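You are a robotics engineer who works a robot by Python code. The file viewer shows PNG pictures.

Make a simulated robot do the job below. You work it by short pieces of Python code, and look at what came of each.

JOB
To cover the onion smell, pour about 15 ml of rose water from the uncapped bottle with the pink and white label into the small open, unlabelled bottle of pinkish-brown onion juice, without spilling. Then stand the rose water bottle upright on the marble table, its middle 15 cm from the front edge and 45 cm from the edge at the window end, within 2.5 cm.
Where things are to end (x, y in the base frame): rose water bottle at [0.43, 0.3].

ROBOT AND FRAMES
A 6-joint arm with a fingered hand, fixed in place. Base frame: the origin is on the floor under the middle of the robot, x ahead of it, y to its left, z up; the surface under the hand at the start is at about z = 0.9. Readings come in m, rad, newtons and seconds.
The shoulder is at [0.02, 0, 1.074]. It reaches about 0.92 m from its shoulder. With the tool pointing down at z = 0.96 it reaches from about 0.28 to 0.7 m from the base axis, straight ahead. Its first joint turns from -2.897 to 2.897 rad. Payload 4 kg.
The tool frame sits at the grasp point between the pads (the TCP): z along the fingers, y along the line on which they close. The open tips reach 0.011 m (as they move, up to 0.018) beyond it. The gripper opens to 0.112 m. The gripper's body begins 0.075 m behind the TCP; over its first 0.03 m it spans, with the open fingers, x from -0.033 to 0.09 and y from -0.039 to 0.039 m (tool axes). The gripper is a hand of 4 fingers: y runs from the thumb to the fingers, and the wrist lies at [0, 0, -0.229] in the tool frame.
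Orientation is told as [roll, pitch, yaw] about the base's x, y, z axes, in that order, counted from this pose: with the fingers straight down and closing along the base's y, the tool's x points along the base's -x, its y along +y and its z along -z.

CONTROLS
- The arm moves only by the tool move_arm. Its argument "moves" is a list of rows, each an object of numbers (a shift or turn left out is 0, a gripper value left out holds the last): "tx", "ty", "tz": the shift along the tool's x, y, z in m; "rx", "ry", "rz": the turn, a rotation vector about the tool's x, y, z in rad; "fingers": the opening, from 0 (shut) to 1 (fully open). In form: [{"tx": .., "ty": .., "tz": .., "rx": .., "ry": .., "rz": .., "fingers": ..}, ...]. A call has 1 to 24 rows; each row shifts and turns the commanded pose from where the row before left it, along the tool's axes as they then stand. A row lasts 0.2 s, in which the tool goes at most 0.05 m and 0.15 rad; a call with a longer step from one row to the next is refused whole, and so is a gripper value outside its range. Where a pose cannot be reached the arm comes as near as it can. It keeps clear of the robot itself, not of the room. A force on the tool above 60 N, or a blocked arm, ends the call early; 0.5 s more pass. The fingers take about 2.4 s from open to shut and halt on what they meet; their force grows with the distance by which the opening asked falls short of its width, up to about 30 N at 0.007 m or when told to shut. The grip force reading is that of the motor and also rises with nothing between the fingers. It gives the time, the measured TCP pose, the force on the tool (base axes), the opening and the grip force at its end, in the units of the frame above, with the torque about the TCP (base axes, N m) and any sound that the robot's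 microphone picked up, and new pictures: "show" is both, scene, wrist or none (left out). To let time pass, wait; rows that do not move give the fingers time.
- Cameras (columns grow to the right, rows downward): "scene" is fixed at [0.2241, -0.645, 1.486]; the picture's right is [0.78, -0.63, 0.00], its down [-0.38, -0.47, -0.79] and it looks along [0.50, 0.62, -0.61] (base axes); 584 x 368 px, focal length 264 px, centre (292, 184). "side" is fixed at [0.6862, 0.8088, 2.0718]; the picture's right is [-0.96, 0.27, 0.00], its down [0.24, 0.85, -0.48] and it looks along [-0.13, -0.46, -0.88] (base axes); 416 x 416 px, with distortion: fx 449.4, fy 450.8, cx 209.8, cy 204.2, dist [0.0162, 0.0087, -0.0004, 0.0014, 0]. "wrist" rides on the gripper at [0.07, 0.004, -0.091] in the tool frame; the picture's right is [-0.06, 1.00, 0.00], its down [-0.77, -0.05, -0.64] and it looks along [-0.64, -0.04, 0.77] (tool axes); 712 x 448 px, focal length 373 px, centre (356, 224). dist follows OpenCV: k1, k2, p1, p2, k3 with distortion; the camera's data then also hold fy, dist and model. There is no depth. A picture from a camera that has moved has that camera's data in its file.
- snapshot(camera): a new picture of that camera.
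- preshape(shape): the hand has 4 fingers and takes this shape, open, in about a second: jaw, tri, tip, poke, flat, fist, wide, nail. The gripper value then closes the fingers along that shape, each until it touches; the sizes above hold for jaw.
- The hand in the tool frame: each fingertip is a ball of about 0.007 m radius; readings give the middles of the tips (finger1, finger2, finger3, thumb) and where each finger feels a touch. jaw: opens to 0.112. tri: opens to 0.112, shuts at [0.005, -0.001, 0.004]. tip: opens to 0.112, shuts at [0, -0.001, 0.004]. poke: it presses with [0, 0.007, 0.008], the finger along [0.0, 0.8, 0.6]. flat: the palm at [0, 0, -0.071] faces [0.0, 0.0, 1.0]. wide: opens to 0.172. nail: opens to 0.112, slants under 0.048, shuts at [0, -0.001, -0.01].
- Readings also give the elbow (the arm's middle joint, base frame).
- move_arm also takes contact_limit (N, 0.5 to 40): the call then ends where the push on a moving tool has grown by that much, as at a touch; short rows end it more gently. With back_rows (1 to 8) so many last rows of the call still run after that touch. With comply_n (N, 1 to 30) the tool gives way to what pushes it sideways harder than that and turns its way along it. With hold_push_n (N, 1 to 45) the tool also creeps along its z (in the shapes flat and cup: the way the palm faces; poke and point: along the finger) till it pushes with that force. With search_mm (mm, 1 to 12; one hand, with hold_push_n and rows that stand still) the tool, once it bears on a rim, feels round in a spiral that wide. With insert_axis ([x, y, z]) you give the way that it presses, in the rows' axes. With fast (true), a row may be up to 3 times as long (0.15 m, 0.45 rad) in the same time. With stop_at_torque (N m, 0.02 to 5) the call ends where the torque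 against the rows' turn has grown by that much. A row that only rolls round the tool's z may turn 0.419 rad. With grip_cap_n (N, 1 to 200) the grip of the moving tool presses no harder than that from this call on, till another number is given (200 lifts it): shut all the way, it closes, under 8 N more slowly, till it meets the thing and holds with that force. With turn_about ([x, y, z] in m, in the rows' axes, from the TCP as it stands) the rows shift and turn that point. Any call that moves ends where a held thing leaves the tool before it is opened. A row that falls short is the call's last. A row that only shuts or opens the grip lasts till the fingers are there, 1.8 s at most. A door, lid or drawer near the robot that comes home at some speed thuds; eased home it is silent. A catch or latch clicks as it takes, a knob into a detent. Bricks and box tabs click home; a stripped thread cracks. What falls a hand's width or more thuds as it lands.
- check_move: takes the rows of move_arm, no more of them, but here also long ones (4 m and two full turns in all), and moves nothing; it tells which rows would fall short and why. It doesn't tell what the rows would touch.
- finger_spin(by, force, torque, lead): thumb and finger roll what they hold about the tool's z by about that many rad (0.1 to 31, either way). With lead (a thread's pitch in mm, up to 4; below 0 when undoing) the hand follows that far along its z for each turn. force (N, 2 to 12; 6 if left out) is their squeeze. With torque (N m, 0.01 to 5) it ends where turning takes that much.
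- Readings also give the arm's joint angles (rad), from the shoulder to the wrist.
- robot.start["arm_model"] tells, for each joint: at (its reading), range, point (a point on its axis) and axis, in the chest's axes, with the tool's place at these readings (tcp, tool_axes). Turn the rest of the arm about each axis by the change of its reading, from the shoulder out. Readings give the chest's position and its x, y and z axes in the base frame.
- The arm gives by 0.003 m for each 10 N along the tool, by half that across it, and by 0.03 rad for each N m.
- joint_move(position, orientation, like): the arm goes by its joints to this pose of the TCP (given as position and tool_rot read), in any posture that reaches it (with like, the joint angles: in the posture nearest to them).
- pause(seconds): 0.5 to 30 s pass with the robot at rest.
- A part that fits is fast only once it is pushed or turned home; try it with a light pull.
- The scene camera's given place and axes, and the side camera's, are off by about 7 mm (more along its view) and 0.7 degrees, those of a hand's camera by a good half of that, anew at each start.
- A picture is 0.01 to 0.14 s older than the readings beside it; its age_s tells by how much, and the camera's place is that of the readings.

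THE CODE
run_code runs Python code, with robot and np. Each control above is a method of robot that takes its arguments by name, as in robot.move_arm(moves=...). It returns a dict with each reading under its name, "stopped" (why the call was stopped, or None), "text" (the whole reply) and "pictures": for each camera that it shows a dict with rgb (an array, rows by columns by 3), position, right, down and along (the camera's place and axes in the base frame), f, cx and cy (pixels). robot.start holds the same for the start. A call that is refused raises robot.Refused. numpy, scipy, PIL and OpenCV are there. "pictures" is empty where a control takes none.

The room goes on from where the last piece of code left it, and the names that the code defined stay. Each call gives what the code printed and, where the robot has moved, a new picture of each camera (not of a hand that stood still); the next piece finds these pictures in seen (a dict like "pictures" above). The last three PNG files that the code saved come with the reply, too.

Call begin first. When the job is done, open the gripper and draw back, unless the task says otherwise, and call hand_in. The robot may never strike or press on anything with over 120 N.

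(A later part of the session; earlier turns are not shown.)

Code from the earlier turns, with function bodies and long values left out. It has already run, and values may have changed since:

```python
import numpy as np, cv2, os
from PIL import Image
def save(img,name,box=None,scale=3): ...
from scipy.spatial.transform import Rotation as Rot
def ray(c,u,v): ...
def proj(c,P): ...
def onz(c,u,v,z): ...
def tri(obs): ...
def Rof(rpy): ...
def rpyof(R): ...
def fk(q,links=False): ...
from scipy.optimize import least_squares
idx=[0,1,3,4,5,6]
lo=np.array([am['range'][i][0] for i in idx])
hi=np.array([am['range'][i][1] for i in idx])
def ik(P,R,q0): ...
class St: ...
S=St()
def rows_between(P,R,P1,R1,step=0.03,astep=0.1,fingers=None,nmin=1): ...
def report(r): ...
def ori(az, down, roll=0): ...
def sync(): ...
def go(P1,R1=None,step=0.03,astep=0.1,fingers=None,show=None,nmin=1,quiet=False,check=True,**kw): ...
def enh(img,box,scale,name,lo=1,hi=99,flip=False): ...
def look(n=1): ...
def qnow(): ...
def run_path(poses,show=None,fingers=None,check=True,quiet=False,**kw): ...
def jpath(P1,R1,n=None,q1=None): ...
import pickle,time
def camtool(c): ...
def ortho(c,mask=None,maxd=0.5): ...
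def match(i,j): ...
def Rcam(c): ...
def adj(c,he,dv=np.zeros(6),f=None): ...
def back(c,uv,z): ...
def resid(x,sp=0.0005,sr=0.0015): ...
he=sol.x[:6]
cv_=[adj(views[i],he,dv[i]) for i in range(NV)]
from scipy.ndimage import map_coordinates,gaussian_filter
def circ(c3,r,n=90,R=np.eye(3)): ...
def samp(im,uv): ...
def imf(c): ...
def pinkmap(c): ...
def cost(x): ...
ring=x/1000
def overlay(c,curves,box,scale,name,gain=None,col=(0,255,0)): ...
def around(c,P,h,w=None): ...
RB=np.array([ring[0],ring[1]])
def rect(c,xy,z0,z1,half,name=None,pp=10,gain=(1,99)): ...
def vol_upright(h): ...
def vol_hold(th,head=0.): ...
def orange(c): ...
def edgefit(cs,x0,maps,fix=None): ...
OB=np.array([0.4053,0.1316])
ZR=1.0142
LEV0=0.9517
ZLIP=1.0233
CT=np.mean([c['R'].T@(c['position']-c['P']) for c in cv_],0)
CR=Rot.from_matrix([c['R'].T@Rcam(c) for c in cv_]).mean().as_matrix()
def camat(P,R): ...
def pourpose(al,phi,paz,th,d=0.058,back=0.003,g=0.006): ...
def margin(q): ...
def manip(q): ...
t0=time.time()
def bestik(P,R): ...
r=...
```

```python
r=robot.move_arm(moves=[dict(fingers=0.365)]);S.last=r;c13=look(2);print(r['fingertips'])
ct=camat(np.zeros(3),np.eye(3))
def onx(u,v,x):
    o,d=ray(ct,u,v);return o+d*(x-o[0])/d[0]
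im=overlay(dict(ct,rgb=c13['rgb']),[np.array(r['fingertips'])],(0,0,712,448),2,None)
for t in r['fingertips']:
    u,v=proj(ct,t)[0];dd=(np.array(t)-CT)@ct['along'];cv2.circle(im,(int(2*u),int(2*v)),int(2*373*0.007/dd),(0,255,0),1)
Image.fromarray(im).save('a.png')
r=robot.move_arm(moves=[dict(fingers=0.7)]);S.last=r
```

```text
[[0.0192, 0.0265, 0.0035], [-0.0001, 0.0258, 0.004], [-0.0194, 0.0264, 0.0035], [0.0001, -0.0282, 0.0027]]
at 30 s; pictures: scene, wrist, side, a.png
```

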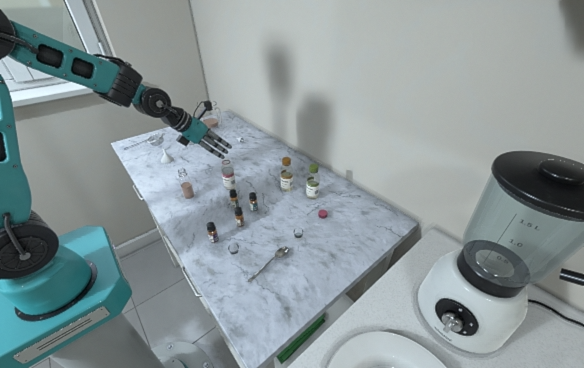

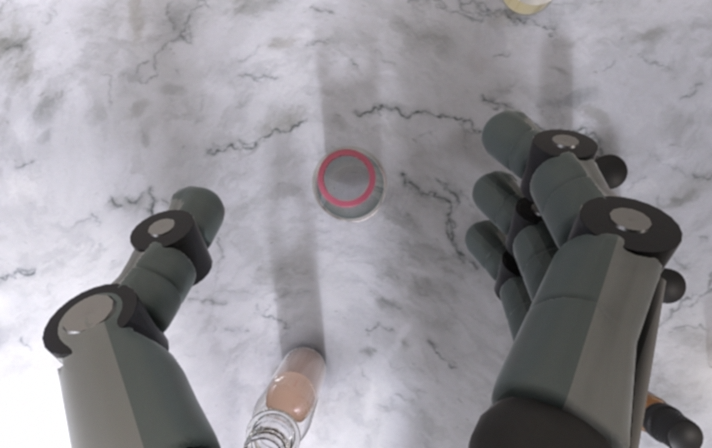

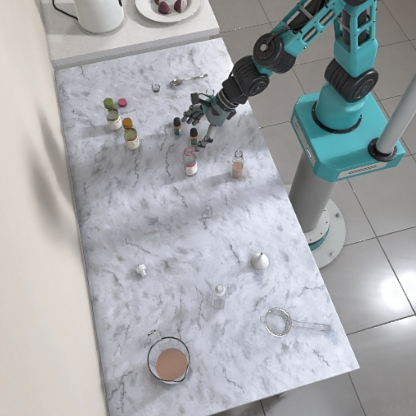

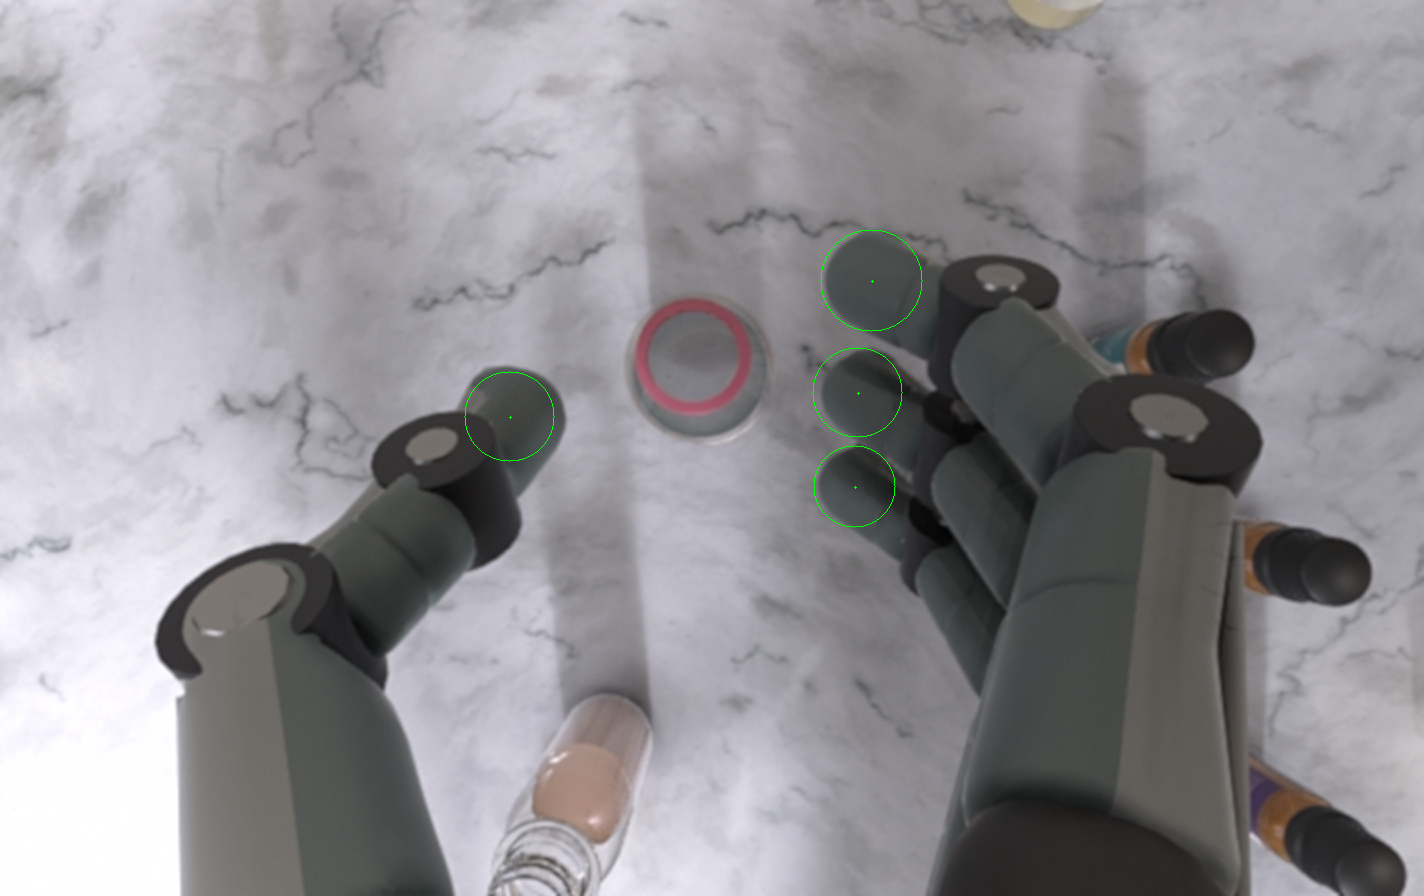

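```python
f2=onx(500,138.5,0.0275);f1=onx(584,207.5,0.0285);f0=onx(540,460,0.030);t2=onx(215.5,223,0.0095);t1=onx(120,299,0.0115)
print(f2,f1,f0,t2,t1)
HS=[]
def seg(a,b,ra,rb,n=8):
    for t in np.linspace(0,1,n): HS.append((*(np.array(a)*(1-t)+np.array(b)*t),ra*(1-t)+rb*t))
for x in (0.019,0,-0.019):
    seg([x,0.027,0.004],[x,*f2[1:]],0.007,0.009);seg([x,*f2[1:]],[x,*f1[1:]],0.009,0.0115);seg([x,*f1[1:]],[x,0.027,-0.075],0.0115,0.012)
seg([0,-0.0285,0.003],[0,*t2[1:]],0.008,0.011);seg([0,*t2[1:]],[0,*t1[1:]],0.011,0.014);seg([0,*t1[1:]],[0,-0.027,-0.08],0.014,0.015)
for x in (-0.018,0,0.018):
    seg([x,-0.024,-0.09],[x,0.024,-0.09],0.016,0.016,5)
seg([0.03,0,-0.095],[0.072,0.006,-0.095],0.02,0.022,4)
seg([0,0,-0.12],[0,0,-0.25],0.045,0.055,6)
HS=np.array(HS)
oz=np.array([0.9,0.978,0.986,0.991,0.993,0.997,0.999,1.012,1.0142]);orad=np.array([.0177,.0177,.015,.012,.0148,.0148,.0118,.0118,.0106])
ozs=np.linspace(0.9,1.0142,230);ors=np.interp(ozs,oz,orad)
def d_onion(pts):
    rr=np.linalg.norm(pts[:,:2]-OB,axis=1)
    return np.sqrt(np.maximum(rr[:,None]-ors,0)**2+(pts[:,2:3]-ozs)**2).min(1)
def handclear(P,R): return (d_onion(P+HS[:,:3]@R.T)-HS[:,3]).min()
def pourpose(al,phi,paz,th,d=0.058,back=0.003,g=0.006):
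    Rg=ori(paz-phi,al);e=np.array([np.cos(np.radians(paz)),np.sin(np.radians(paz)),0])
    T=Rot.from_rotvec(np.cross([0,0,1],e)*np.radians(th)).as_matrix()
    lip=np.r_[OB,ZR+g]-back*e
    return lip-T@(np.array([0,0,d])+0.0113*e+0.004*Rg[:,2]),T@Rg
for d in (0.058,0.064):
 for al in (20,25,30,35):
  for phi,haz in ((-90,60),(-80,55),(-70,50),(-55,45),(55,-10),(70,-15),(80,-20),(90,-22)):
    P,R=pourpose(al,phi,haz+phi,78,d);c=camat(P,R);q,e=bestik(P,R)
    print(d,al,phi,'clear mm',round(1000*min(handclear(*pourpose(al,phi,haz+phi,th,d)) for th in (70,78)),1),'rim',proj(c,[*OB,ZR])[0].round(),'lev0',proj(c,[*OB,LEV0])[0].round(),'lev1',proj(c,[*OB,LEV0+0.0175])[0].round(),'ik',e,round(margin(q),2))
```

```text
[ 0.0275  0.0375 -0.0131] [ 0.0285  0.0432 -0.0401] [ 0.03    0.0218 -0.0773] [ 0.0095 -0.0324 -0.0152] [ 0.0115 -0.0441 -0.0408]
0.058 20 -90 clear mm 2.2 rim [418.   2.] lev0 [731.  45.] lev1 [651.  34.] ik 0.0 0.01
0.058 20 -80 clear mm 6.5 rim [415.  -8.] lev0 [691.   5.] lev1 [624.   2.] ik 0.0 0.05
0.058 20 -70 clear mm 11.1 rim [409. -17.] lev0 [648. -27.] lev1 [592. -25.] ik 0.0 0.12
0.058 20 -55 clear mm 15.2 rim [395. -28.] lev0 [580. -62.] lev1 [539. -55.] ik 0.0 0.26
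0.058 20 55 clear mm 32.0 rim [239. -16.] lev0 [ 89. -21.] lev1 [121. -20.] ik 0.0 0.29
0.058 20 70 clear mm 27.4 rim [224.  -2.] lev0 [27. 22.] lev1 [71. 17.] ik 0.0 0.16
0.058 20 80 clear mm 23.3 rim [217.   8.] lev0 [-12.  58.] lev1 [41. 46.] ik 0.0 0.1
0.058 20 90 clear mm 18.2 rim [213.  18.] lev0 [-47. 100.] lev1 [16. 80.] ik 0.0 0.0
0.058 25 -90 clear mm 0.2 rim [422.  21.] lev0 [742.  60.] lev1 [661.  50.] ik 0.0 0.08
0.058 25 -80 clear mm 4.8 rim [418.   9.] lev0 [704.  11.] lev1 [635.  11.] ik 0.0 0.14
0.058 25 -70 clear mm 9.5 rim [412.  -2.] lev0 [662. -28.] lev1 [604. -22.] ik 0.0 0.2
0.058 25 -55 clear mm 14.6 rim [397. -17.] lev0 [592. -72.] lev1 [549. -60.] ik 0.0 0.33
0.058 25 55 clear mm 31.9 rim [234.  -3.] lev0 [ 74. -28.] lev1 [108. -23.] ik 0.0 0.36
0.058 25 70 clear mm 26.4 rim [219.  13.] lev0 [12. 24.] lev1 [58. 21.] ik 0.0 0.24
0.058 25 80 clear mm 21.5 rim [212.  25.] lev0 [-25.  66.] lev1 [30. 56.] ik 0.0 0.18
0.058 25 90 clear mm 15.8 rim [208.  38.] lev0 [-57. 115.] lev1 [ 7. 96.] ik 0.0 0.08
0.058 30 -90 clear mm -2.0 rim [425.  45.] lev0 [751.  76.] lev1 [669.  68.] ik 0.0 0.08
0.058 30 -80 clear mm 3.1 rim [421.  30.] lev0 [717.  21.] lev1 [646.  23.] ik 0.0 0.17
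0.058 30 -70 clear mm 7.7 rim [415.  17.] lev0 [676. -26.] lev1 [615. -16.] ik 0.0 0.26
0.058 30 -55 clear mm 13.7 rim [400.  -1.] lev0 [606. -80.] lev1 [560. -62.] ik 0.0 0.39
0.058 30 55 clear mm 30.8 rim [229.  13.] lev0 [ 57. -33.] lev1 [ 94. -23.] ik 0.0 0.37
0.058 30 70 clear mm 25.1 rim [214.  32.] lev0 [-3. 28.] lev1 [46. 29.] ik 0.0 0.25
0.058 30 80 clear mm 19.4 rim [208.  46.] lev0 [-37.  76.] lev1 [19. 69.] ik 0.0 0.16
0.058 30 90 clear mm 13.1 rim [204.  61.] lev0 [-64. 131.] lev1 [ -0. 115.] ik 0.0 0.08
0.058 35 -90 clear mm -4.4 rim [428.  72.] lev0 [759.  95.] lev1 [677.  89.] ik 0.0 0.07
0.058 35 -80 clear mm 1.1 rim [425.  56.] lev0 [730.  32.] lev1 [656.  38.] ik 0.0 0.15
0.058 35 -70 clear mm 5.9 rim [418.  40.] lev0 [691. -22.] lev1 [627.  -7.] ik 0.0 0.23
0.058 35 -55 clear mm 12.6 rim [402.  19.] lev0 [622. -86.] lev1 [572. -62.] ik 0.0 0.34
0.058 35 55 clear mm 29.2 rim [225.  33.] lev0 [ 39. -36.] lev1 [ 80. -21.] ik 0.0 0.32
0.058 35 70 clear mm 23.3 rim [211.  55.] lev0 [-18.  34.] lev1 [33. 39.] ik 0.0 0.22
0.058 35 80 clear mm 17.1 rim [204.  71.] lev0 [-48.  89.] lev1 [10. 85.] ik 0.0 0.14
0.058 35 90 clear mm 10.3 rim [202.  88.] lev0 [-71. 149.] lev1 [ -6. 135.] ik 0.0 0.07
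0.064 20 -90 clear mm 6.4 rim [421. -37.] lev0 [758.  15.] lev1 [673.   2.] ik 0.0026 0.0
0.064 20 -80 clear mm 10.6 rim [418. -47.] lev0 [713. -26.] lev1 [642. -31.] ik 0.0 0.03
0.064 20 -70 clear mm 15.1 rim [411. -56.] lev0 [665. -57.] lev1 [607. -57.] ik 0.0 0.1
0.064 20 -55 clear mm 20.5 rim [396. -67.] lev0 [591. -91.] lev1 [549. -86.] ik 0.0 0.23
0.064 20 55 clear mm 36.7 rim [227. -52.] lev0 [ 73. -46.] lev1 [105. -47.] ik 0.0 0.26
0.064 20 70 clear mm 31.9 rim [211. -39.] lev0 [ 6. -3.] lev1 [ 51. -11.] ik 0.0 0.13
0.064 20 80 clear mm 27.7 rim [203. -29.] lev0 [-37.  33.] lev1 [18. 19.] ik 0.0 0.07
0.064 20 90 clear mm 22.8 rim [198. -19.] lev0 [-78.  76.] lev1 [-12.  54.] ik 0.0034 0.0
0.064 25 -90 clear mm 4.1 rim [426. -15.] lev0 [772.  31.] lev1 [685.  20.] ik 0.0 0.07
0.064 25 -80 clear mm 8.9 rim [422. -28.] lev0 [729. -18.] lev1 [656. -21.] ik 0.0 0.11
0.064 25 -70 clear mm 13.3 rim [414. -40.] lev0 [682. -58.] lev1 [621. -54.] ik 0.0 0.17
0.064 25 -55 clear mm 19.6 rim [399. -54.] lev0 [ 606. -102.] lev1 [561. -92.] ik 0.0 0.31
0.064 25 55 clear mm 36.4 rim [220. -39.] lev0 [ 55. -53.] lev1 [ 90. -50.] ik 0.0 0.34
0.064 25 70 clear mm 30.7 rim [204. -22.] lev0 [-12.  -1.] lev1 [35. -5.] ik 0.0 0.21
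0.064 25 80 clear mm 25.6 rim [196. -10.] lev0 [-53.  43.] lev1 [ 4. 31.] ik 0.0 0.15
0.064 25 90 clear mm 20.1 rim [192.   4.] lev0 [-90.  93.] lev1 [-23.  72.] ik 0.0 0.06
0.064 30 -90 clear mm 1.6 rim [430.  12.] lev0 [784.  51.] lev1 [697.  41.] ik 0.0 0.09
0.064 30 -80 clear mm 7.0 rim [426.  -4.] lev0 [745.  -8.] lev1 [669.  -7.] ik 0.0 0.18
0.064 30 -70 clear mm 11.6 rim [418. -18.] lev0 [699. -56.] lev1 [635. -47.] ik 0.0 0.25
0.064 30 -55 clear mm 18.5 rim [402. -36.] lev0 [ 623. -111.] lev1 [574. -95.] ik 0.0 0.38
0.064 30 55 clear mm 35.5 rim [214. -21.] lev0 [ 35. -59.] lev1 [ 73. -51.] ik 0.0 0.39
0.064 30 70 clear mm 28.9 rim [198.  -0.] lev0 [-30.   4.] lev1 [20.  3.] ik 0.0 0.26
0.064 30 80 clear mm 23.3 rim [191.  15.] lev0 [-68.  55.] lev1 [-10.  46.] ik 0.0 0.17
0.064 30 90 clear mm 17.2 rim [186.  31.] lev0 [-100.  113.] lev1 [-33.  94.] ik 0.0 0.09
0.064 35 -90 clear mm -1.1 rim [434.  44.] lev0 [795.  74.] lev1 [706.  67.] ik 0.0 0.08
0.064 35 -80 clear mm 4.8 rim [430.  26.] lev0 [761.   7.] lev1 [682.  11.] ik 0.0 0.16
0.064 35 -70 clear mm 9.8 rim [422.   9.] lev0 [718. -51.] lev1 [649. -37.] ik 0.0 0.25
0.064 35 -55 clear mm 17.0 rim [405. -13.] lev0 [ 641. -118.] lev1 [588. -95.] ik 0.0 0.36
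0.064 35 55 clear mm 33.8 rim [209.   3.] lev0 [ 14. -62.] lev1 [ 56. -48.] ik 0.0 0.34
0.064 35 70 clear mm 26.8 rim [193.  27.] lev0 [-49.  12.] lev1 [ 5. 15.] ik 0.0 0.23
0.064 35 80 clear mm 20.6 rim [186.  45.] lev0 [-83.  70.] lev1 [-22.  64.] ik 0.0 0.15
0.064 35 90 clear mm 14.0 rim [182.  63.] lev0 [-109.  135.] lev1 [-41. 118.] ik 0.0 0.08
at 30 s; pictures: none, as the robot has not moved
```

```python
RG=ori(12,35)
PG=np.r_[RB,0.9663]-0.0037*RG[:,2]+0.0008*RG[:,1]
print(PG,handclear(PG,RG))
go(PG+[0,0,0.11],RG,step=0.02,astep=0.06)
go(PG+[0,0,0.045],RG,step=0.012)
c14=look(2);cc=adj(c14,he)
overlay(cc,[circ(ring[:3],ring[3],40),circ([*RB,ZLIP],0.0113,40),circ([*RB,0.9765],0.02,40)],(0,0,712,448),2,'a.png');
```

```text
[0.5367 0.0818 0.9684] 0.026424649312683485
t 31.6 pos [0.537  0.0812 1.0799] err mm [ 0.2504 -0.6352  1.4778] rot err [ 0.0048 -0.0032  0.0009] F [0.0, -0.8, -0.2] w 0.0766 gf 0.0 stop None q [-0.108, 0.264, 0.0, 2.288, -0.089, -0.37, 1.484]
t 33.2 pos [0.5364 0.0814 1.0127] err mm [-0.3496 -0.4352 -0.7222] rot err [ 0.0036 -0.0034 -0.0017] F [0.5, 0.1, -0.6] w 0.0766 gf 0.0 stop None q [-0.105, 0.424, 0.0, 2.354, -0.101, -0.595, 1.457]
at 33 s; pictures: scene, wrist, side, a.png
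```

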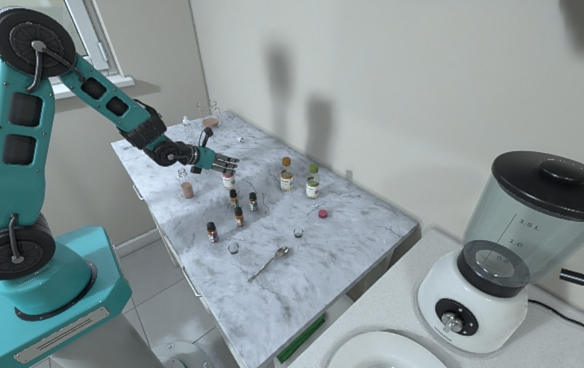

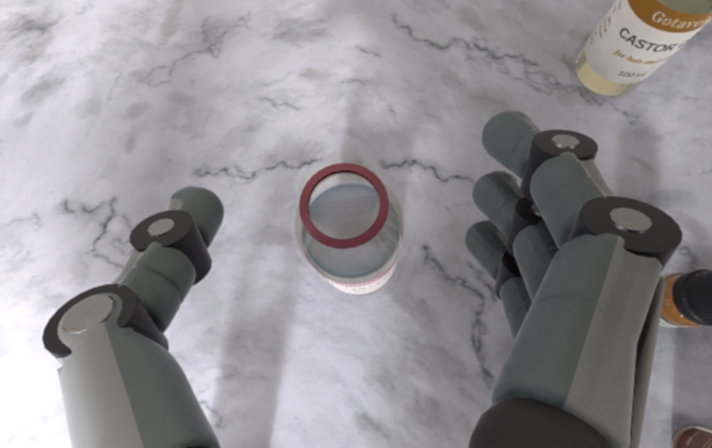

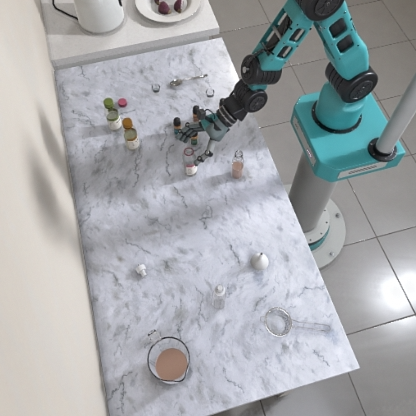

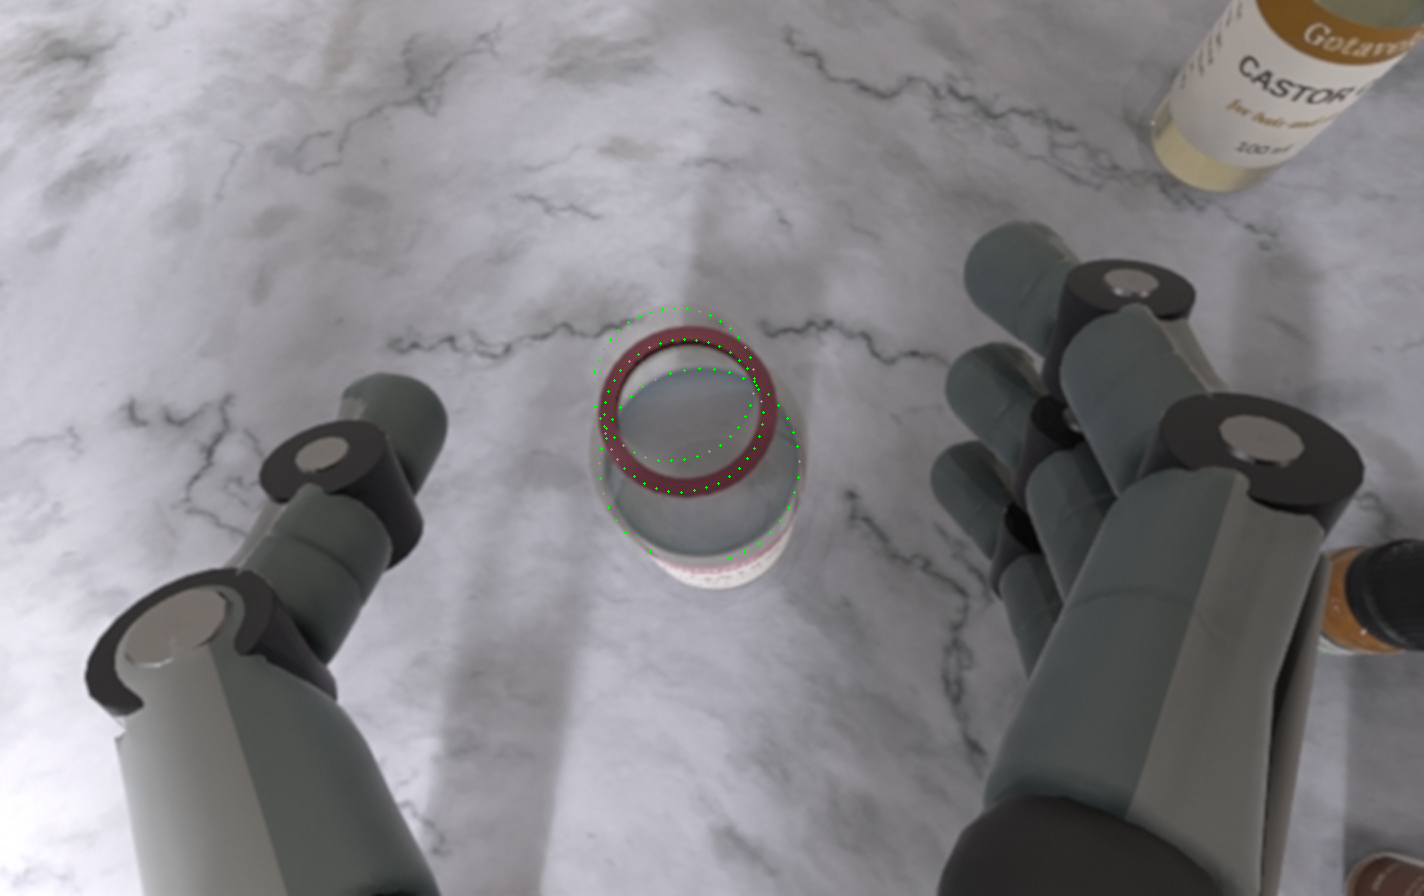

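```python
go(PG,RG,step=0.005,contact_limit=4)
r=robot.move_arm(moves=[dict(fingers=0.52)]);S.last=r;report(r)
r=robot.pause(seconds=5);print(r['text'])
c15=look(4);cc=adj(c15,he)
overlay(cc,[circ(ring[:3],ring[3],40),circ([*RB,ZLIP],0.0113,40),circ([*RB,0.9765],0.02,40)],(0,0,712,448),2,'a.png');
```

```text
t 35.5 pos [0.5379 0.0835 0.9692] err mm [1.1504 1.6648 0.7778] rot err [ 0.0036 -0.0034 -0.0017] F [-0.4, -0.3, -0.6] w 0.0766 gf 0.0 stop None q [-0.105, 0.548, 0.0, 2.372, -0.115, -0.737, 1.438]
t 37.1 pos [0.5379 0.0835 0.9692] err mm [1.1504 1.6648 0.7778] rot err [ 0.0048 -0.0032 -0.0001] F [0.9, 0.6, 1.1] w 0.0581 gf 0.1 stop None q [-0.105, 0.548, 0.0, 2.372, -0.113, -0.735, 1.438]
time: 42.1
position: [0.5379, 0.0835, 0.9692]
tool_rot: [-0.007, 0.964, -2.938]
wrist_force: [-0.5, -0.2, 0.5]
mean force: [-0.04, 0.06, -0.04]
ft_torque: [0.03, 0.0, -0.03]
grip_width: 0.0581
grip_force: 0.0
shape: jaw
fingertips: [[0.0189, 0.0354, 0.0036], [-0.0005, 0.0348, 0.0033], [-0.0189, 0.0349, 0.0042], [-0.0006, -0.0368, 0.0028]]
joint angles: [-0.105, 0.548, 0.0, 2.372, -0.113, -0.735, 1.438]
elbow: [0.2532, 0.0234, 1.3871]
chest position: [0.0008, -0.0009, 1.074]
chest axes: [[1.0, 0.0, 0.0], [0.0, 1.0, 0.0], [0.0, 0.0, 1.0]]
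at 42 s; pictures: scene, wrist, side, a.png
```

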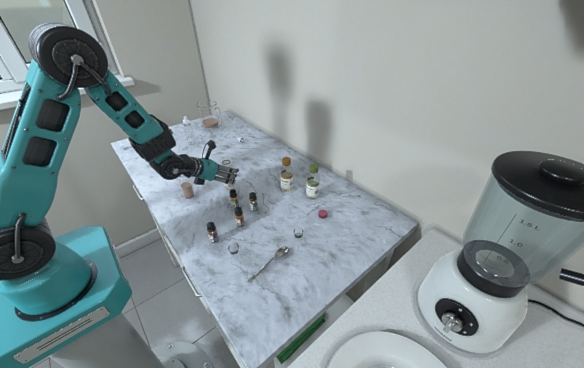

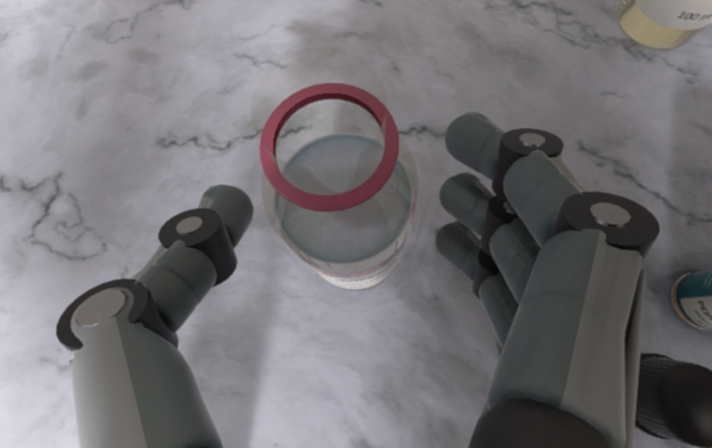

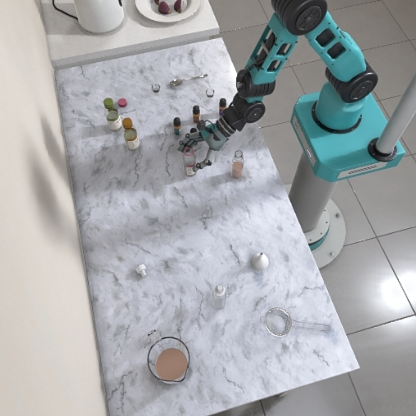

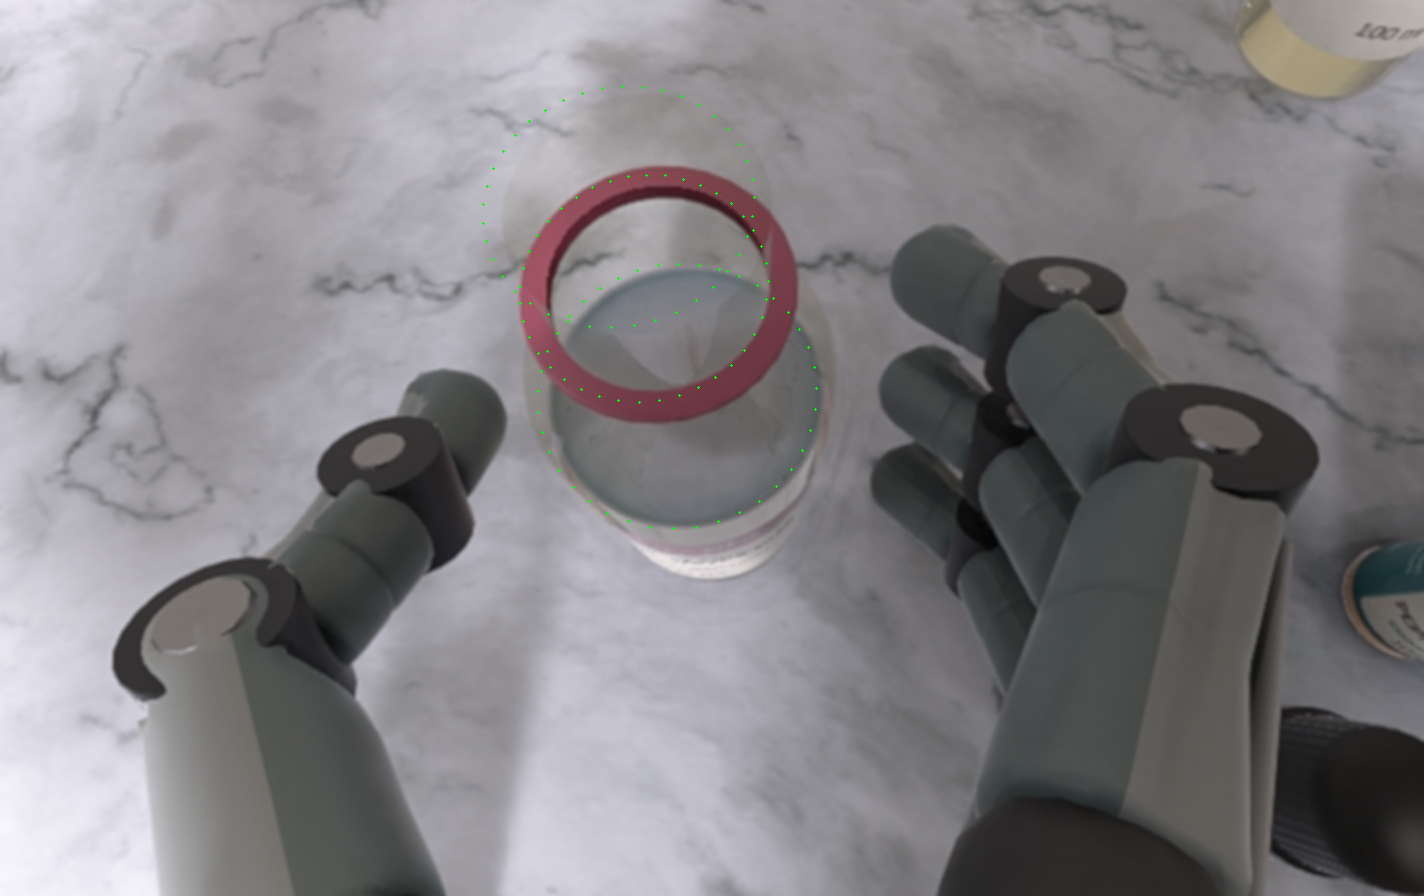

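```python
from skimage import measure
```

```text
Traceback (most recent call last):
  File "code25", line 2, in <module>
    from skimage import measure
ModuleNotFoundError: No module named 'skimage'
at 42 s; pictures: none, as the robot has not moved
```

```python
def ringmap(c):
    a=imf(c);return gaussian_filter((a[...,0]-0.5*a[...,1]-0.5*a[...,2])/(a.sum(2)/3+10),0.6)
def ring_edges(c,C,Rb,r=0.0127,n=72):
    # radial search in the image around the predicted ring; returns outer and inner edge points
    m=ringmap(c);pc=proj(ct,C)[0];pts=proj(ct,circ(C,r,n,Rb));O=[];I=[]
    for p in pts:
        d=p-pc;L=np.linalg.norm(d);d/=L;t=np.arange(-20,20,0.25);uv=p+t[:,None]*d
        v=samp(m,uv);k=np.argmax(v)
        if v[k]<0.25: continue
        th=0.17
        a=k
        while a<len(t)-1 and v[a]>th:a+=1
        b=k
        while b>0 and v[b]>th:b-=1
        if a<len(t)-1 and uv[a,1]>1:O.append(uv[a])
        if b>0 and uv[b,1]>1:I.append(uv[b])
    return np.array(O),np.array(I)
def raydist(uv,C,Rb,r):
    d=ct['along']+((uv[:,:1]-356)*ct['right']+(uv[:,1:]-224)*ct['down'])/373.4;d/=np.linalg.norm(d,axis=1)[:,None]
    q=circ(C,r,720,Rb)-CT
    dd=(q**2).sum(1)[None]-(d@q.T)**2
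    return np.sqrt(np.maximum(dd.min(1),0))
def ringfit(c,C0,Rb0,r=None,rm=None,prior=0.03,tilt=True):
    C,Rb=C0.copy(),Rb0.copy()
    for it in range(2):
        O,I=ring_edges(c,C,Rb);uv=np.vstack([O,I])
        def f(x):
            Rx=Rb0@Rot.from_rotvec([x[3],x[4],0]).as_matrix()
            return np.r_[(raydist(uv,x[:3],Rx,r or x[5])-(rm or x[6]))/0.0001,x[3:5]/(prior if tilt else 1e-4),(x[5]-0.0127)/0.00005,(x[6]-0.0015)/0.001]
        so=least_squares(f,np.r_[C,0,0,0.0127,0.0015],loss='soft_l1',x_scale=[1e-3]*3+[0.02]*2+[1e-3]*2,diff_step=None)
        x=so.x;C=x[:3];Rb=Rb0@Rot.from_rotvec([x[3],x[4],0]).as_matrix()
    return C,Rb,x,np.sqrt(np.mean(so.fun**2)),uv
Rb_nom=c15['R'].T  # bottle frame (world-aligned) in the tool frame
C_nom=c15['R'].T@(ring[:3]-c15['P']);print(C_nom*1000)
for tilt in (False,True):
    C,Rb,x,rms,uv=ringfit(c15,C_nom,Rb_nom,tilt=tilt);print(x*1000,rms,len(uv),'world',c15['P']+c15['R']@C)
C15,Rb15,x15,_,_=ringfit(c15,C_nom,Rb_nom,tilt=False)
def bottlecurves(C,Rb): 
    ax=Rb[:,2];return [circ(C,0.0127,40,Rb),circ(C+0.0145*ax,0.0113,40,Rb),circ(C-0.1058*ax,0.0205,40,Rb)]
overlay(dict(ct,rgbf=c15['rgbf'],rgb=c15['rgb']),bottlecurves(C15,Rb15),(220,20,460,310),4,'a.png',gain=(20,99));
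ax=Rb15[:,2];print('axis at tool x=0:',(C15-ax*C15[0]/ax[0])*1000)
```

```text
[ 33.4442   0.4309 -21.3167]
[ 32.4951  -0.077  -20.2615  -0.0026   0.0118  12.6861   1.677 ] 0.9746338781690453 144 world [0.5398 0.0838 1.0074]
[ 32.7563  -0.0325 -20.6515  -5.4259  24.202   12.6904   1.664 ] 0.7355002832779735 144 world [0.5396 0.0837 1.0079]
axis at tool x=0: [0.     0.0809 2.2942]
at 42 s; pictures: a.png
```

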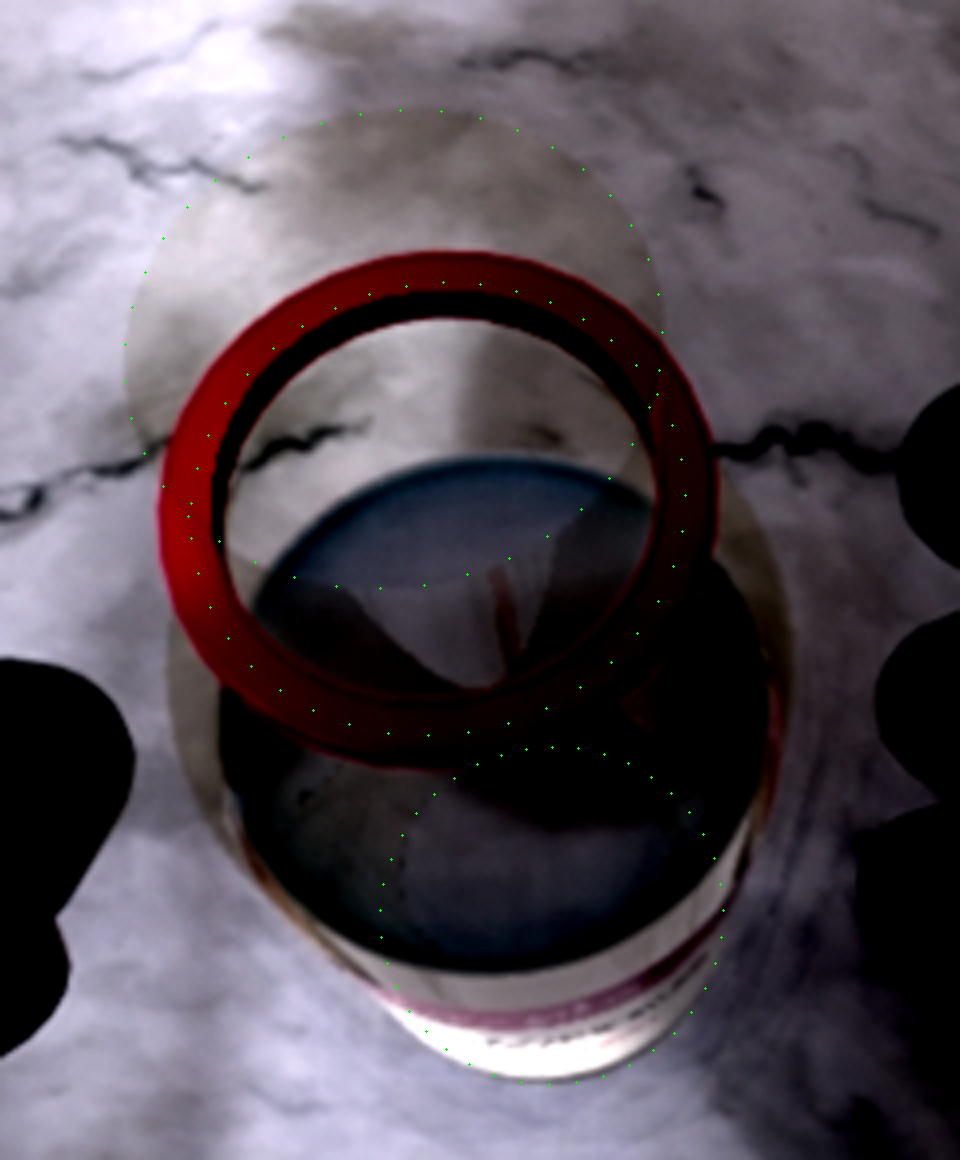

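```python
go(S.P+S.R@np.array([0,0.0007,-0.0007]),S.R)
r=robot.move_arm(moves=[dict(fingers=0.0)]+[dict()]*6,grip_cap_n=5);S.last=r;print(r['text'])
c16=look(3)
C,Rb,x,rms,uv=ringfit(c16,C15,Rb15);print(x*1000,rms,len(uv))
overlay(dict(ct,rgbf=c16['rgbf'],rgb=c16['rgb']),bottlecurves(C,Rb),(180,20,520,310),4,'a.png',gain=(5,99));
```

```text
t 42.7 pos [0.536  0.0821 0.9702] err mm [-0.3343  1.0687  1.3763] rot err [ 0.0034 -0.0024 -0.0057] F [-0.2, 0.1, 0.1] w 0.0581 gf 0.1 stop None q [-0.101, 0.546, 0.0, 2.375, -0.119, -0.738, 1.433]
time: 45.1
position: [0.5361, 0.0822, 0.9702]
tool_rot: [-0.005, 0.963, -2.942]
wrist_force: [0.1, -0.7, -0.2]
mean force: [-0.06, -0.05, 0.03]
ft_torque: [0.0, -0.01, -0.03]
grip_width: 0.0349
grip_force: 4.6
shape: jaw
fingertips: [[0.0179, 0.0221, 0.0043], [0.0001, 0.0239, 0.0034], [-0.0183, 0.0224, 0.0044], [-0.0005, -0.0271, 0.0035]]
touch: [[0.0178, 0.0175, 0.0018], [-0.0009, 0.0192, 0.0038], [-0.0171, 0.0175, 0.0059], [-0.0004, -0.021, 0.0021]]
joint angles: [-0.101, 0.546, 0.0, 2.375, -0.119, -0.738, 1.433]
elbow: [0.2538, 0.0246, 1.3874]
joints allow a turn about the tool's z of: [1.571, -4.363]
chest position: [0.0008, -0.0009, 1.074]
chest axes: [[1.0, 0.0, 0.0], [0.0, 1.0, 0.0], [0.0, 0.0, 1.0]]
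[ 33.4961  -0.6123 -19.9463   0.8977  21.5575  12.692    1.6672] 0.6430859446618961 144
at 45 s; pictures: scene, wrist, side, a.png
```

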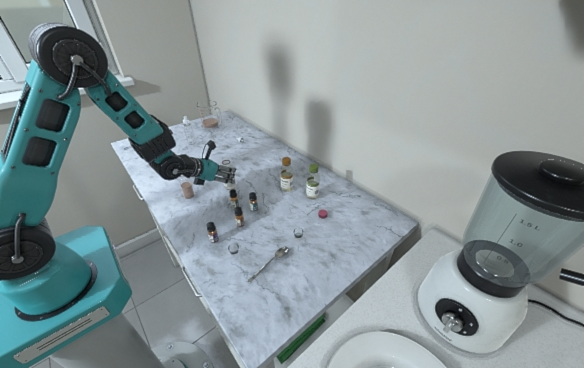

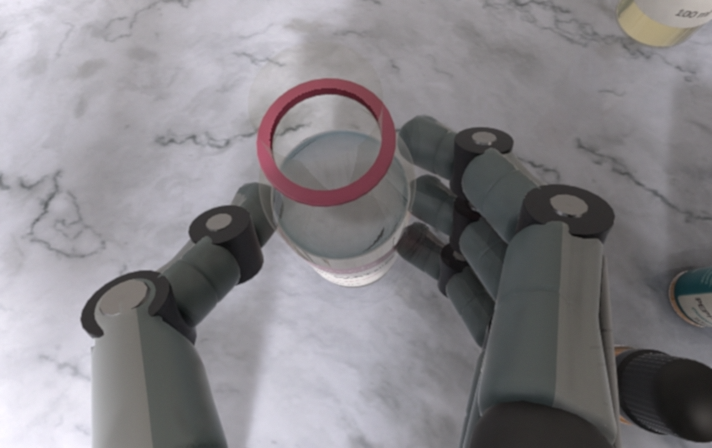

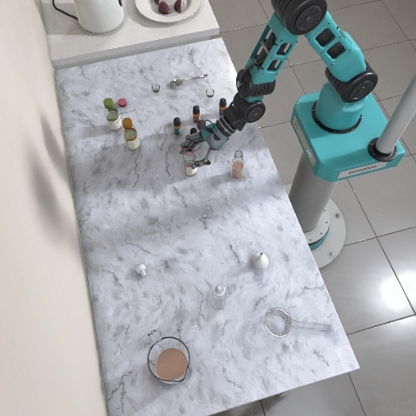

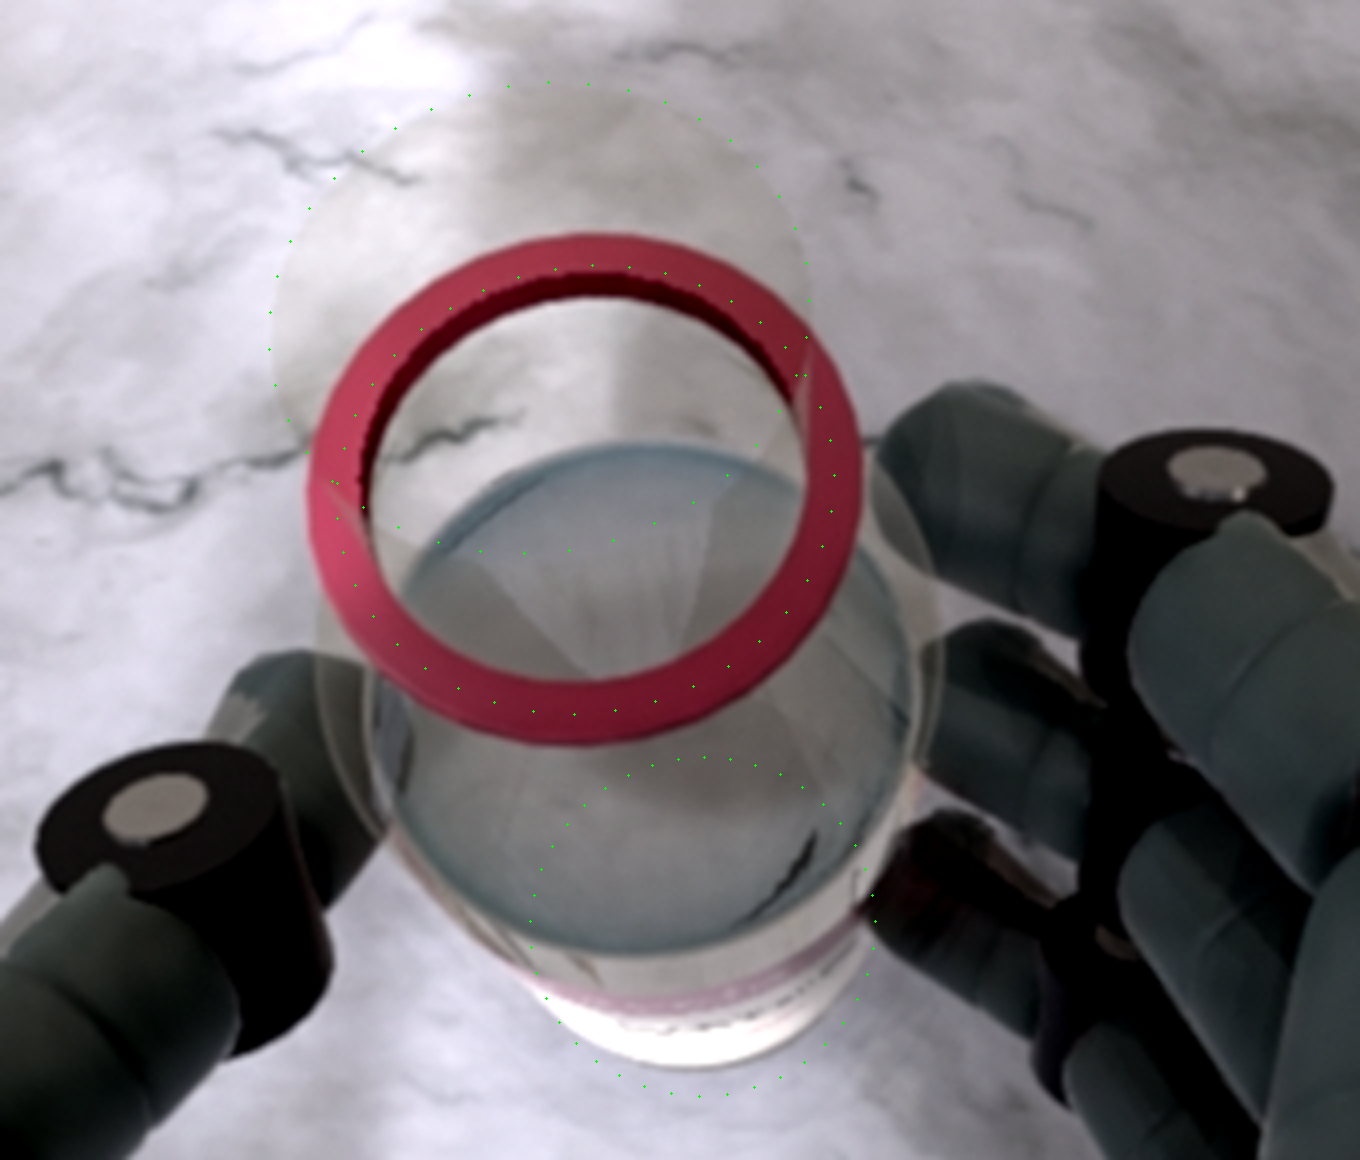

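```python
r=robot.move_arm(moves=[dict(fingers=0.0)]+[dict()]*3,grip_cap_n=10);S.last=r;print(r['grip_force'],r['grip_width'],r['touch'])
c17=look(2);C,Rb,x,rms,uv=ringfit(c17,C15,Rb15);print(x*1000,rms,len(uv))
go(S.P+[0,0,0.015],S.R,step=0.004)
c18=look(2);C,Rb,x,rms,uv=ringfit(c18,C15,Rb15);print(x*1000,rms,len(uv))
r=robot.pause(seconds=10);S.last=r;print(r['text'])
c19=look(3);C,Rb,x,rms,uv=ringfit(c19,C15,Rb15);print(x*1000,rms,len(uv))
```

```text
10.0 0.0336 [[0.0176, 0.0184, 0.002], [-0.001, 0.0201, 0.0039], [-0.0173, 0.0176, 0.006], [-0.0001, -0.0213, 0.003]]
[ 33.4503  -0.3671 -20.0235   3.6478  20.936   12.6916   1.67  ] 0.661962619579722 144
t 47.2 pos [0.5365 0.081  0.9849] err mm [ 0.1657 -0.0313  1.0763] rot err [ 0.0023 -0.0027 -0.0074] F [0.1, 0.5, -1.4] w 0.0321 gf 10.2 stop None q [-0.099, 0.508, 0.0, 2.374, -0.115, -0.695, 1.438]
[ 32.0074   0.1514 -21.6137   0.699    0.1323  12.6762   1.8865] 8.759034958220086 12
time: 57.2
position: [0.5364, 0.0811, 0.9848]
tool_rot: [-0.003, 0.963, -2.942]
wrist_force: [-0.4, -0.7, -2.3]
mean force: [-0.01, 0.07, -1.06]
ft_torque: [0.01, 0.01, -0.03]
grip_width: 0.0321
grip_force: 10.2
shape: jaw
fingertips: [[0.0182, 0.0197, 0.005], [0.0004, 0.025, 0.0039], [-0.0189, 0.0192, 0.0044], [0.0002, -0.0253, 0.003]]
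touch: [[0.0168, 0.0143, 0.0028], [-0.0005, 0.0203, 0.0041], [-0.0169, 0.016, 0.0054], [-0.0005, -0.0194, 0.0037]]
joint angles: [-0.099, 0.508, 0.0, 2.374, -0.115, -0.695, 1.438]
elbow: [0.2401, 0.0227, 1.3957]
chest position: [0.0008, -0.0009, 1.074]
chest axes: [[1.0, 0.0, 0.0], [0.0, 1.0, 0.0], [0.0, 0.0, 1.0]]
[ 22.2035  -0.3568 -16.3577 -30.0794   9.6387  12.656    1.5065] 8.508001290884177 21
at 57 s; pictures: scene, wrist, side
```

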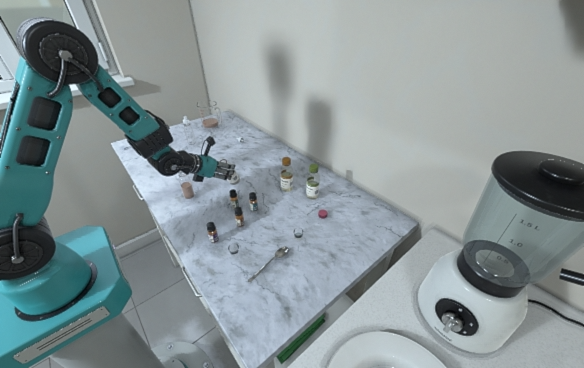

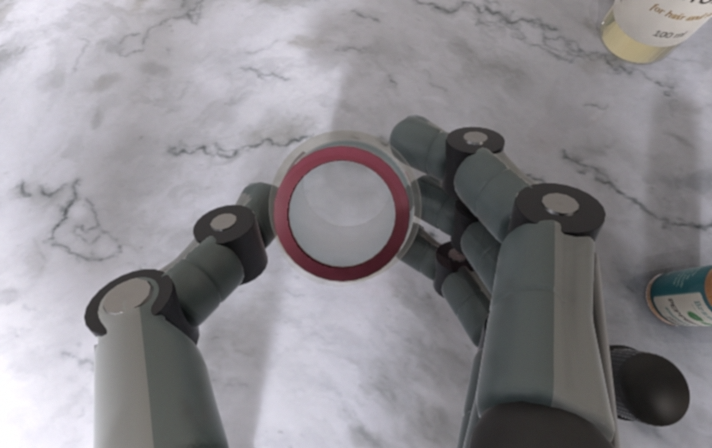

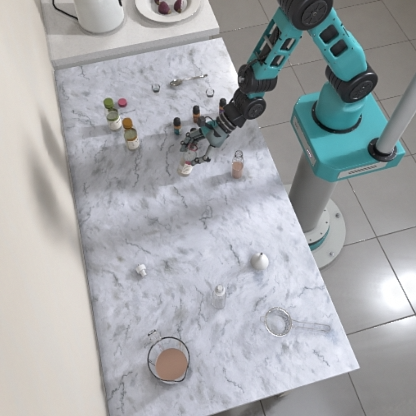

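```python
Ry=Rot.from_rotvec([0,np.radians(17),0]).as_matrix();piv=np.array([0,0,0.0035])
Cg=piv+Ry@(C15-piv);Rbg=Ry@Rb15;print(Cg,proj(ct,Cg),Rbg[:,2])
for c in (c18,c19):
    C,Rb,x,rms,uv=ringfit(c,Cg,Rbg);ax=(C-piv)/np.linalg.norm(C-piv);print(x*1000,rms,len(uv),'alpha',np.degrees(np.arctan2(-ax[2],ax[0])),'dist',np.linalg.norm(C-piv))
Image.fromarray(np.hstack([overlay(dict(ct,rgbf=c['rgbf'],rgb=c['rgb']),[],(230,80,470,320),3,None,gain=(5,99)) for c in (c18,c19)])).save('a.png')
```

```text
[ 0.0241 -0.0001 -0.0287] [[331.0437 201.9159]] [ 0.6189 -0.004  -0.7855]
[  20.1349    1.5692  -28.3538   66.8154 -108.669    12.6928    1.5338] 0.7140531747706312 144 alpha 57.702839056084876 dist 0.03771663889420996
[  20.3397    1.6731  -28.2499   76.1507 -103.7461   12.694     1.5389] 0.6459921080449827 144 alpha 57.35544309880296 dist 0.03774334792962673
at 57 s; pictures: a.png
```

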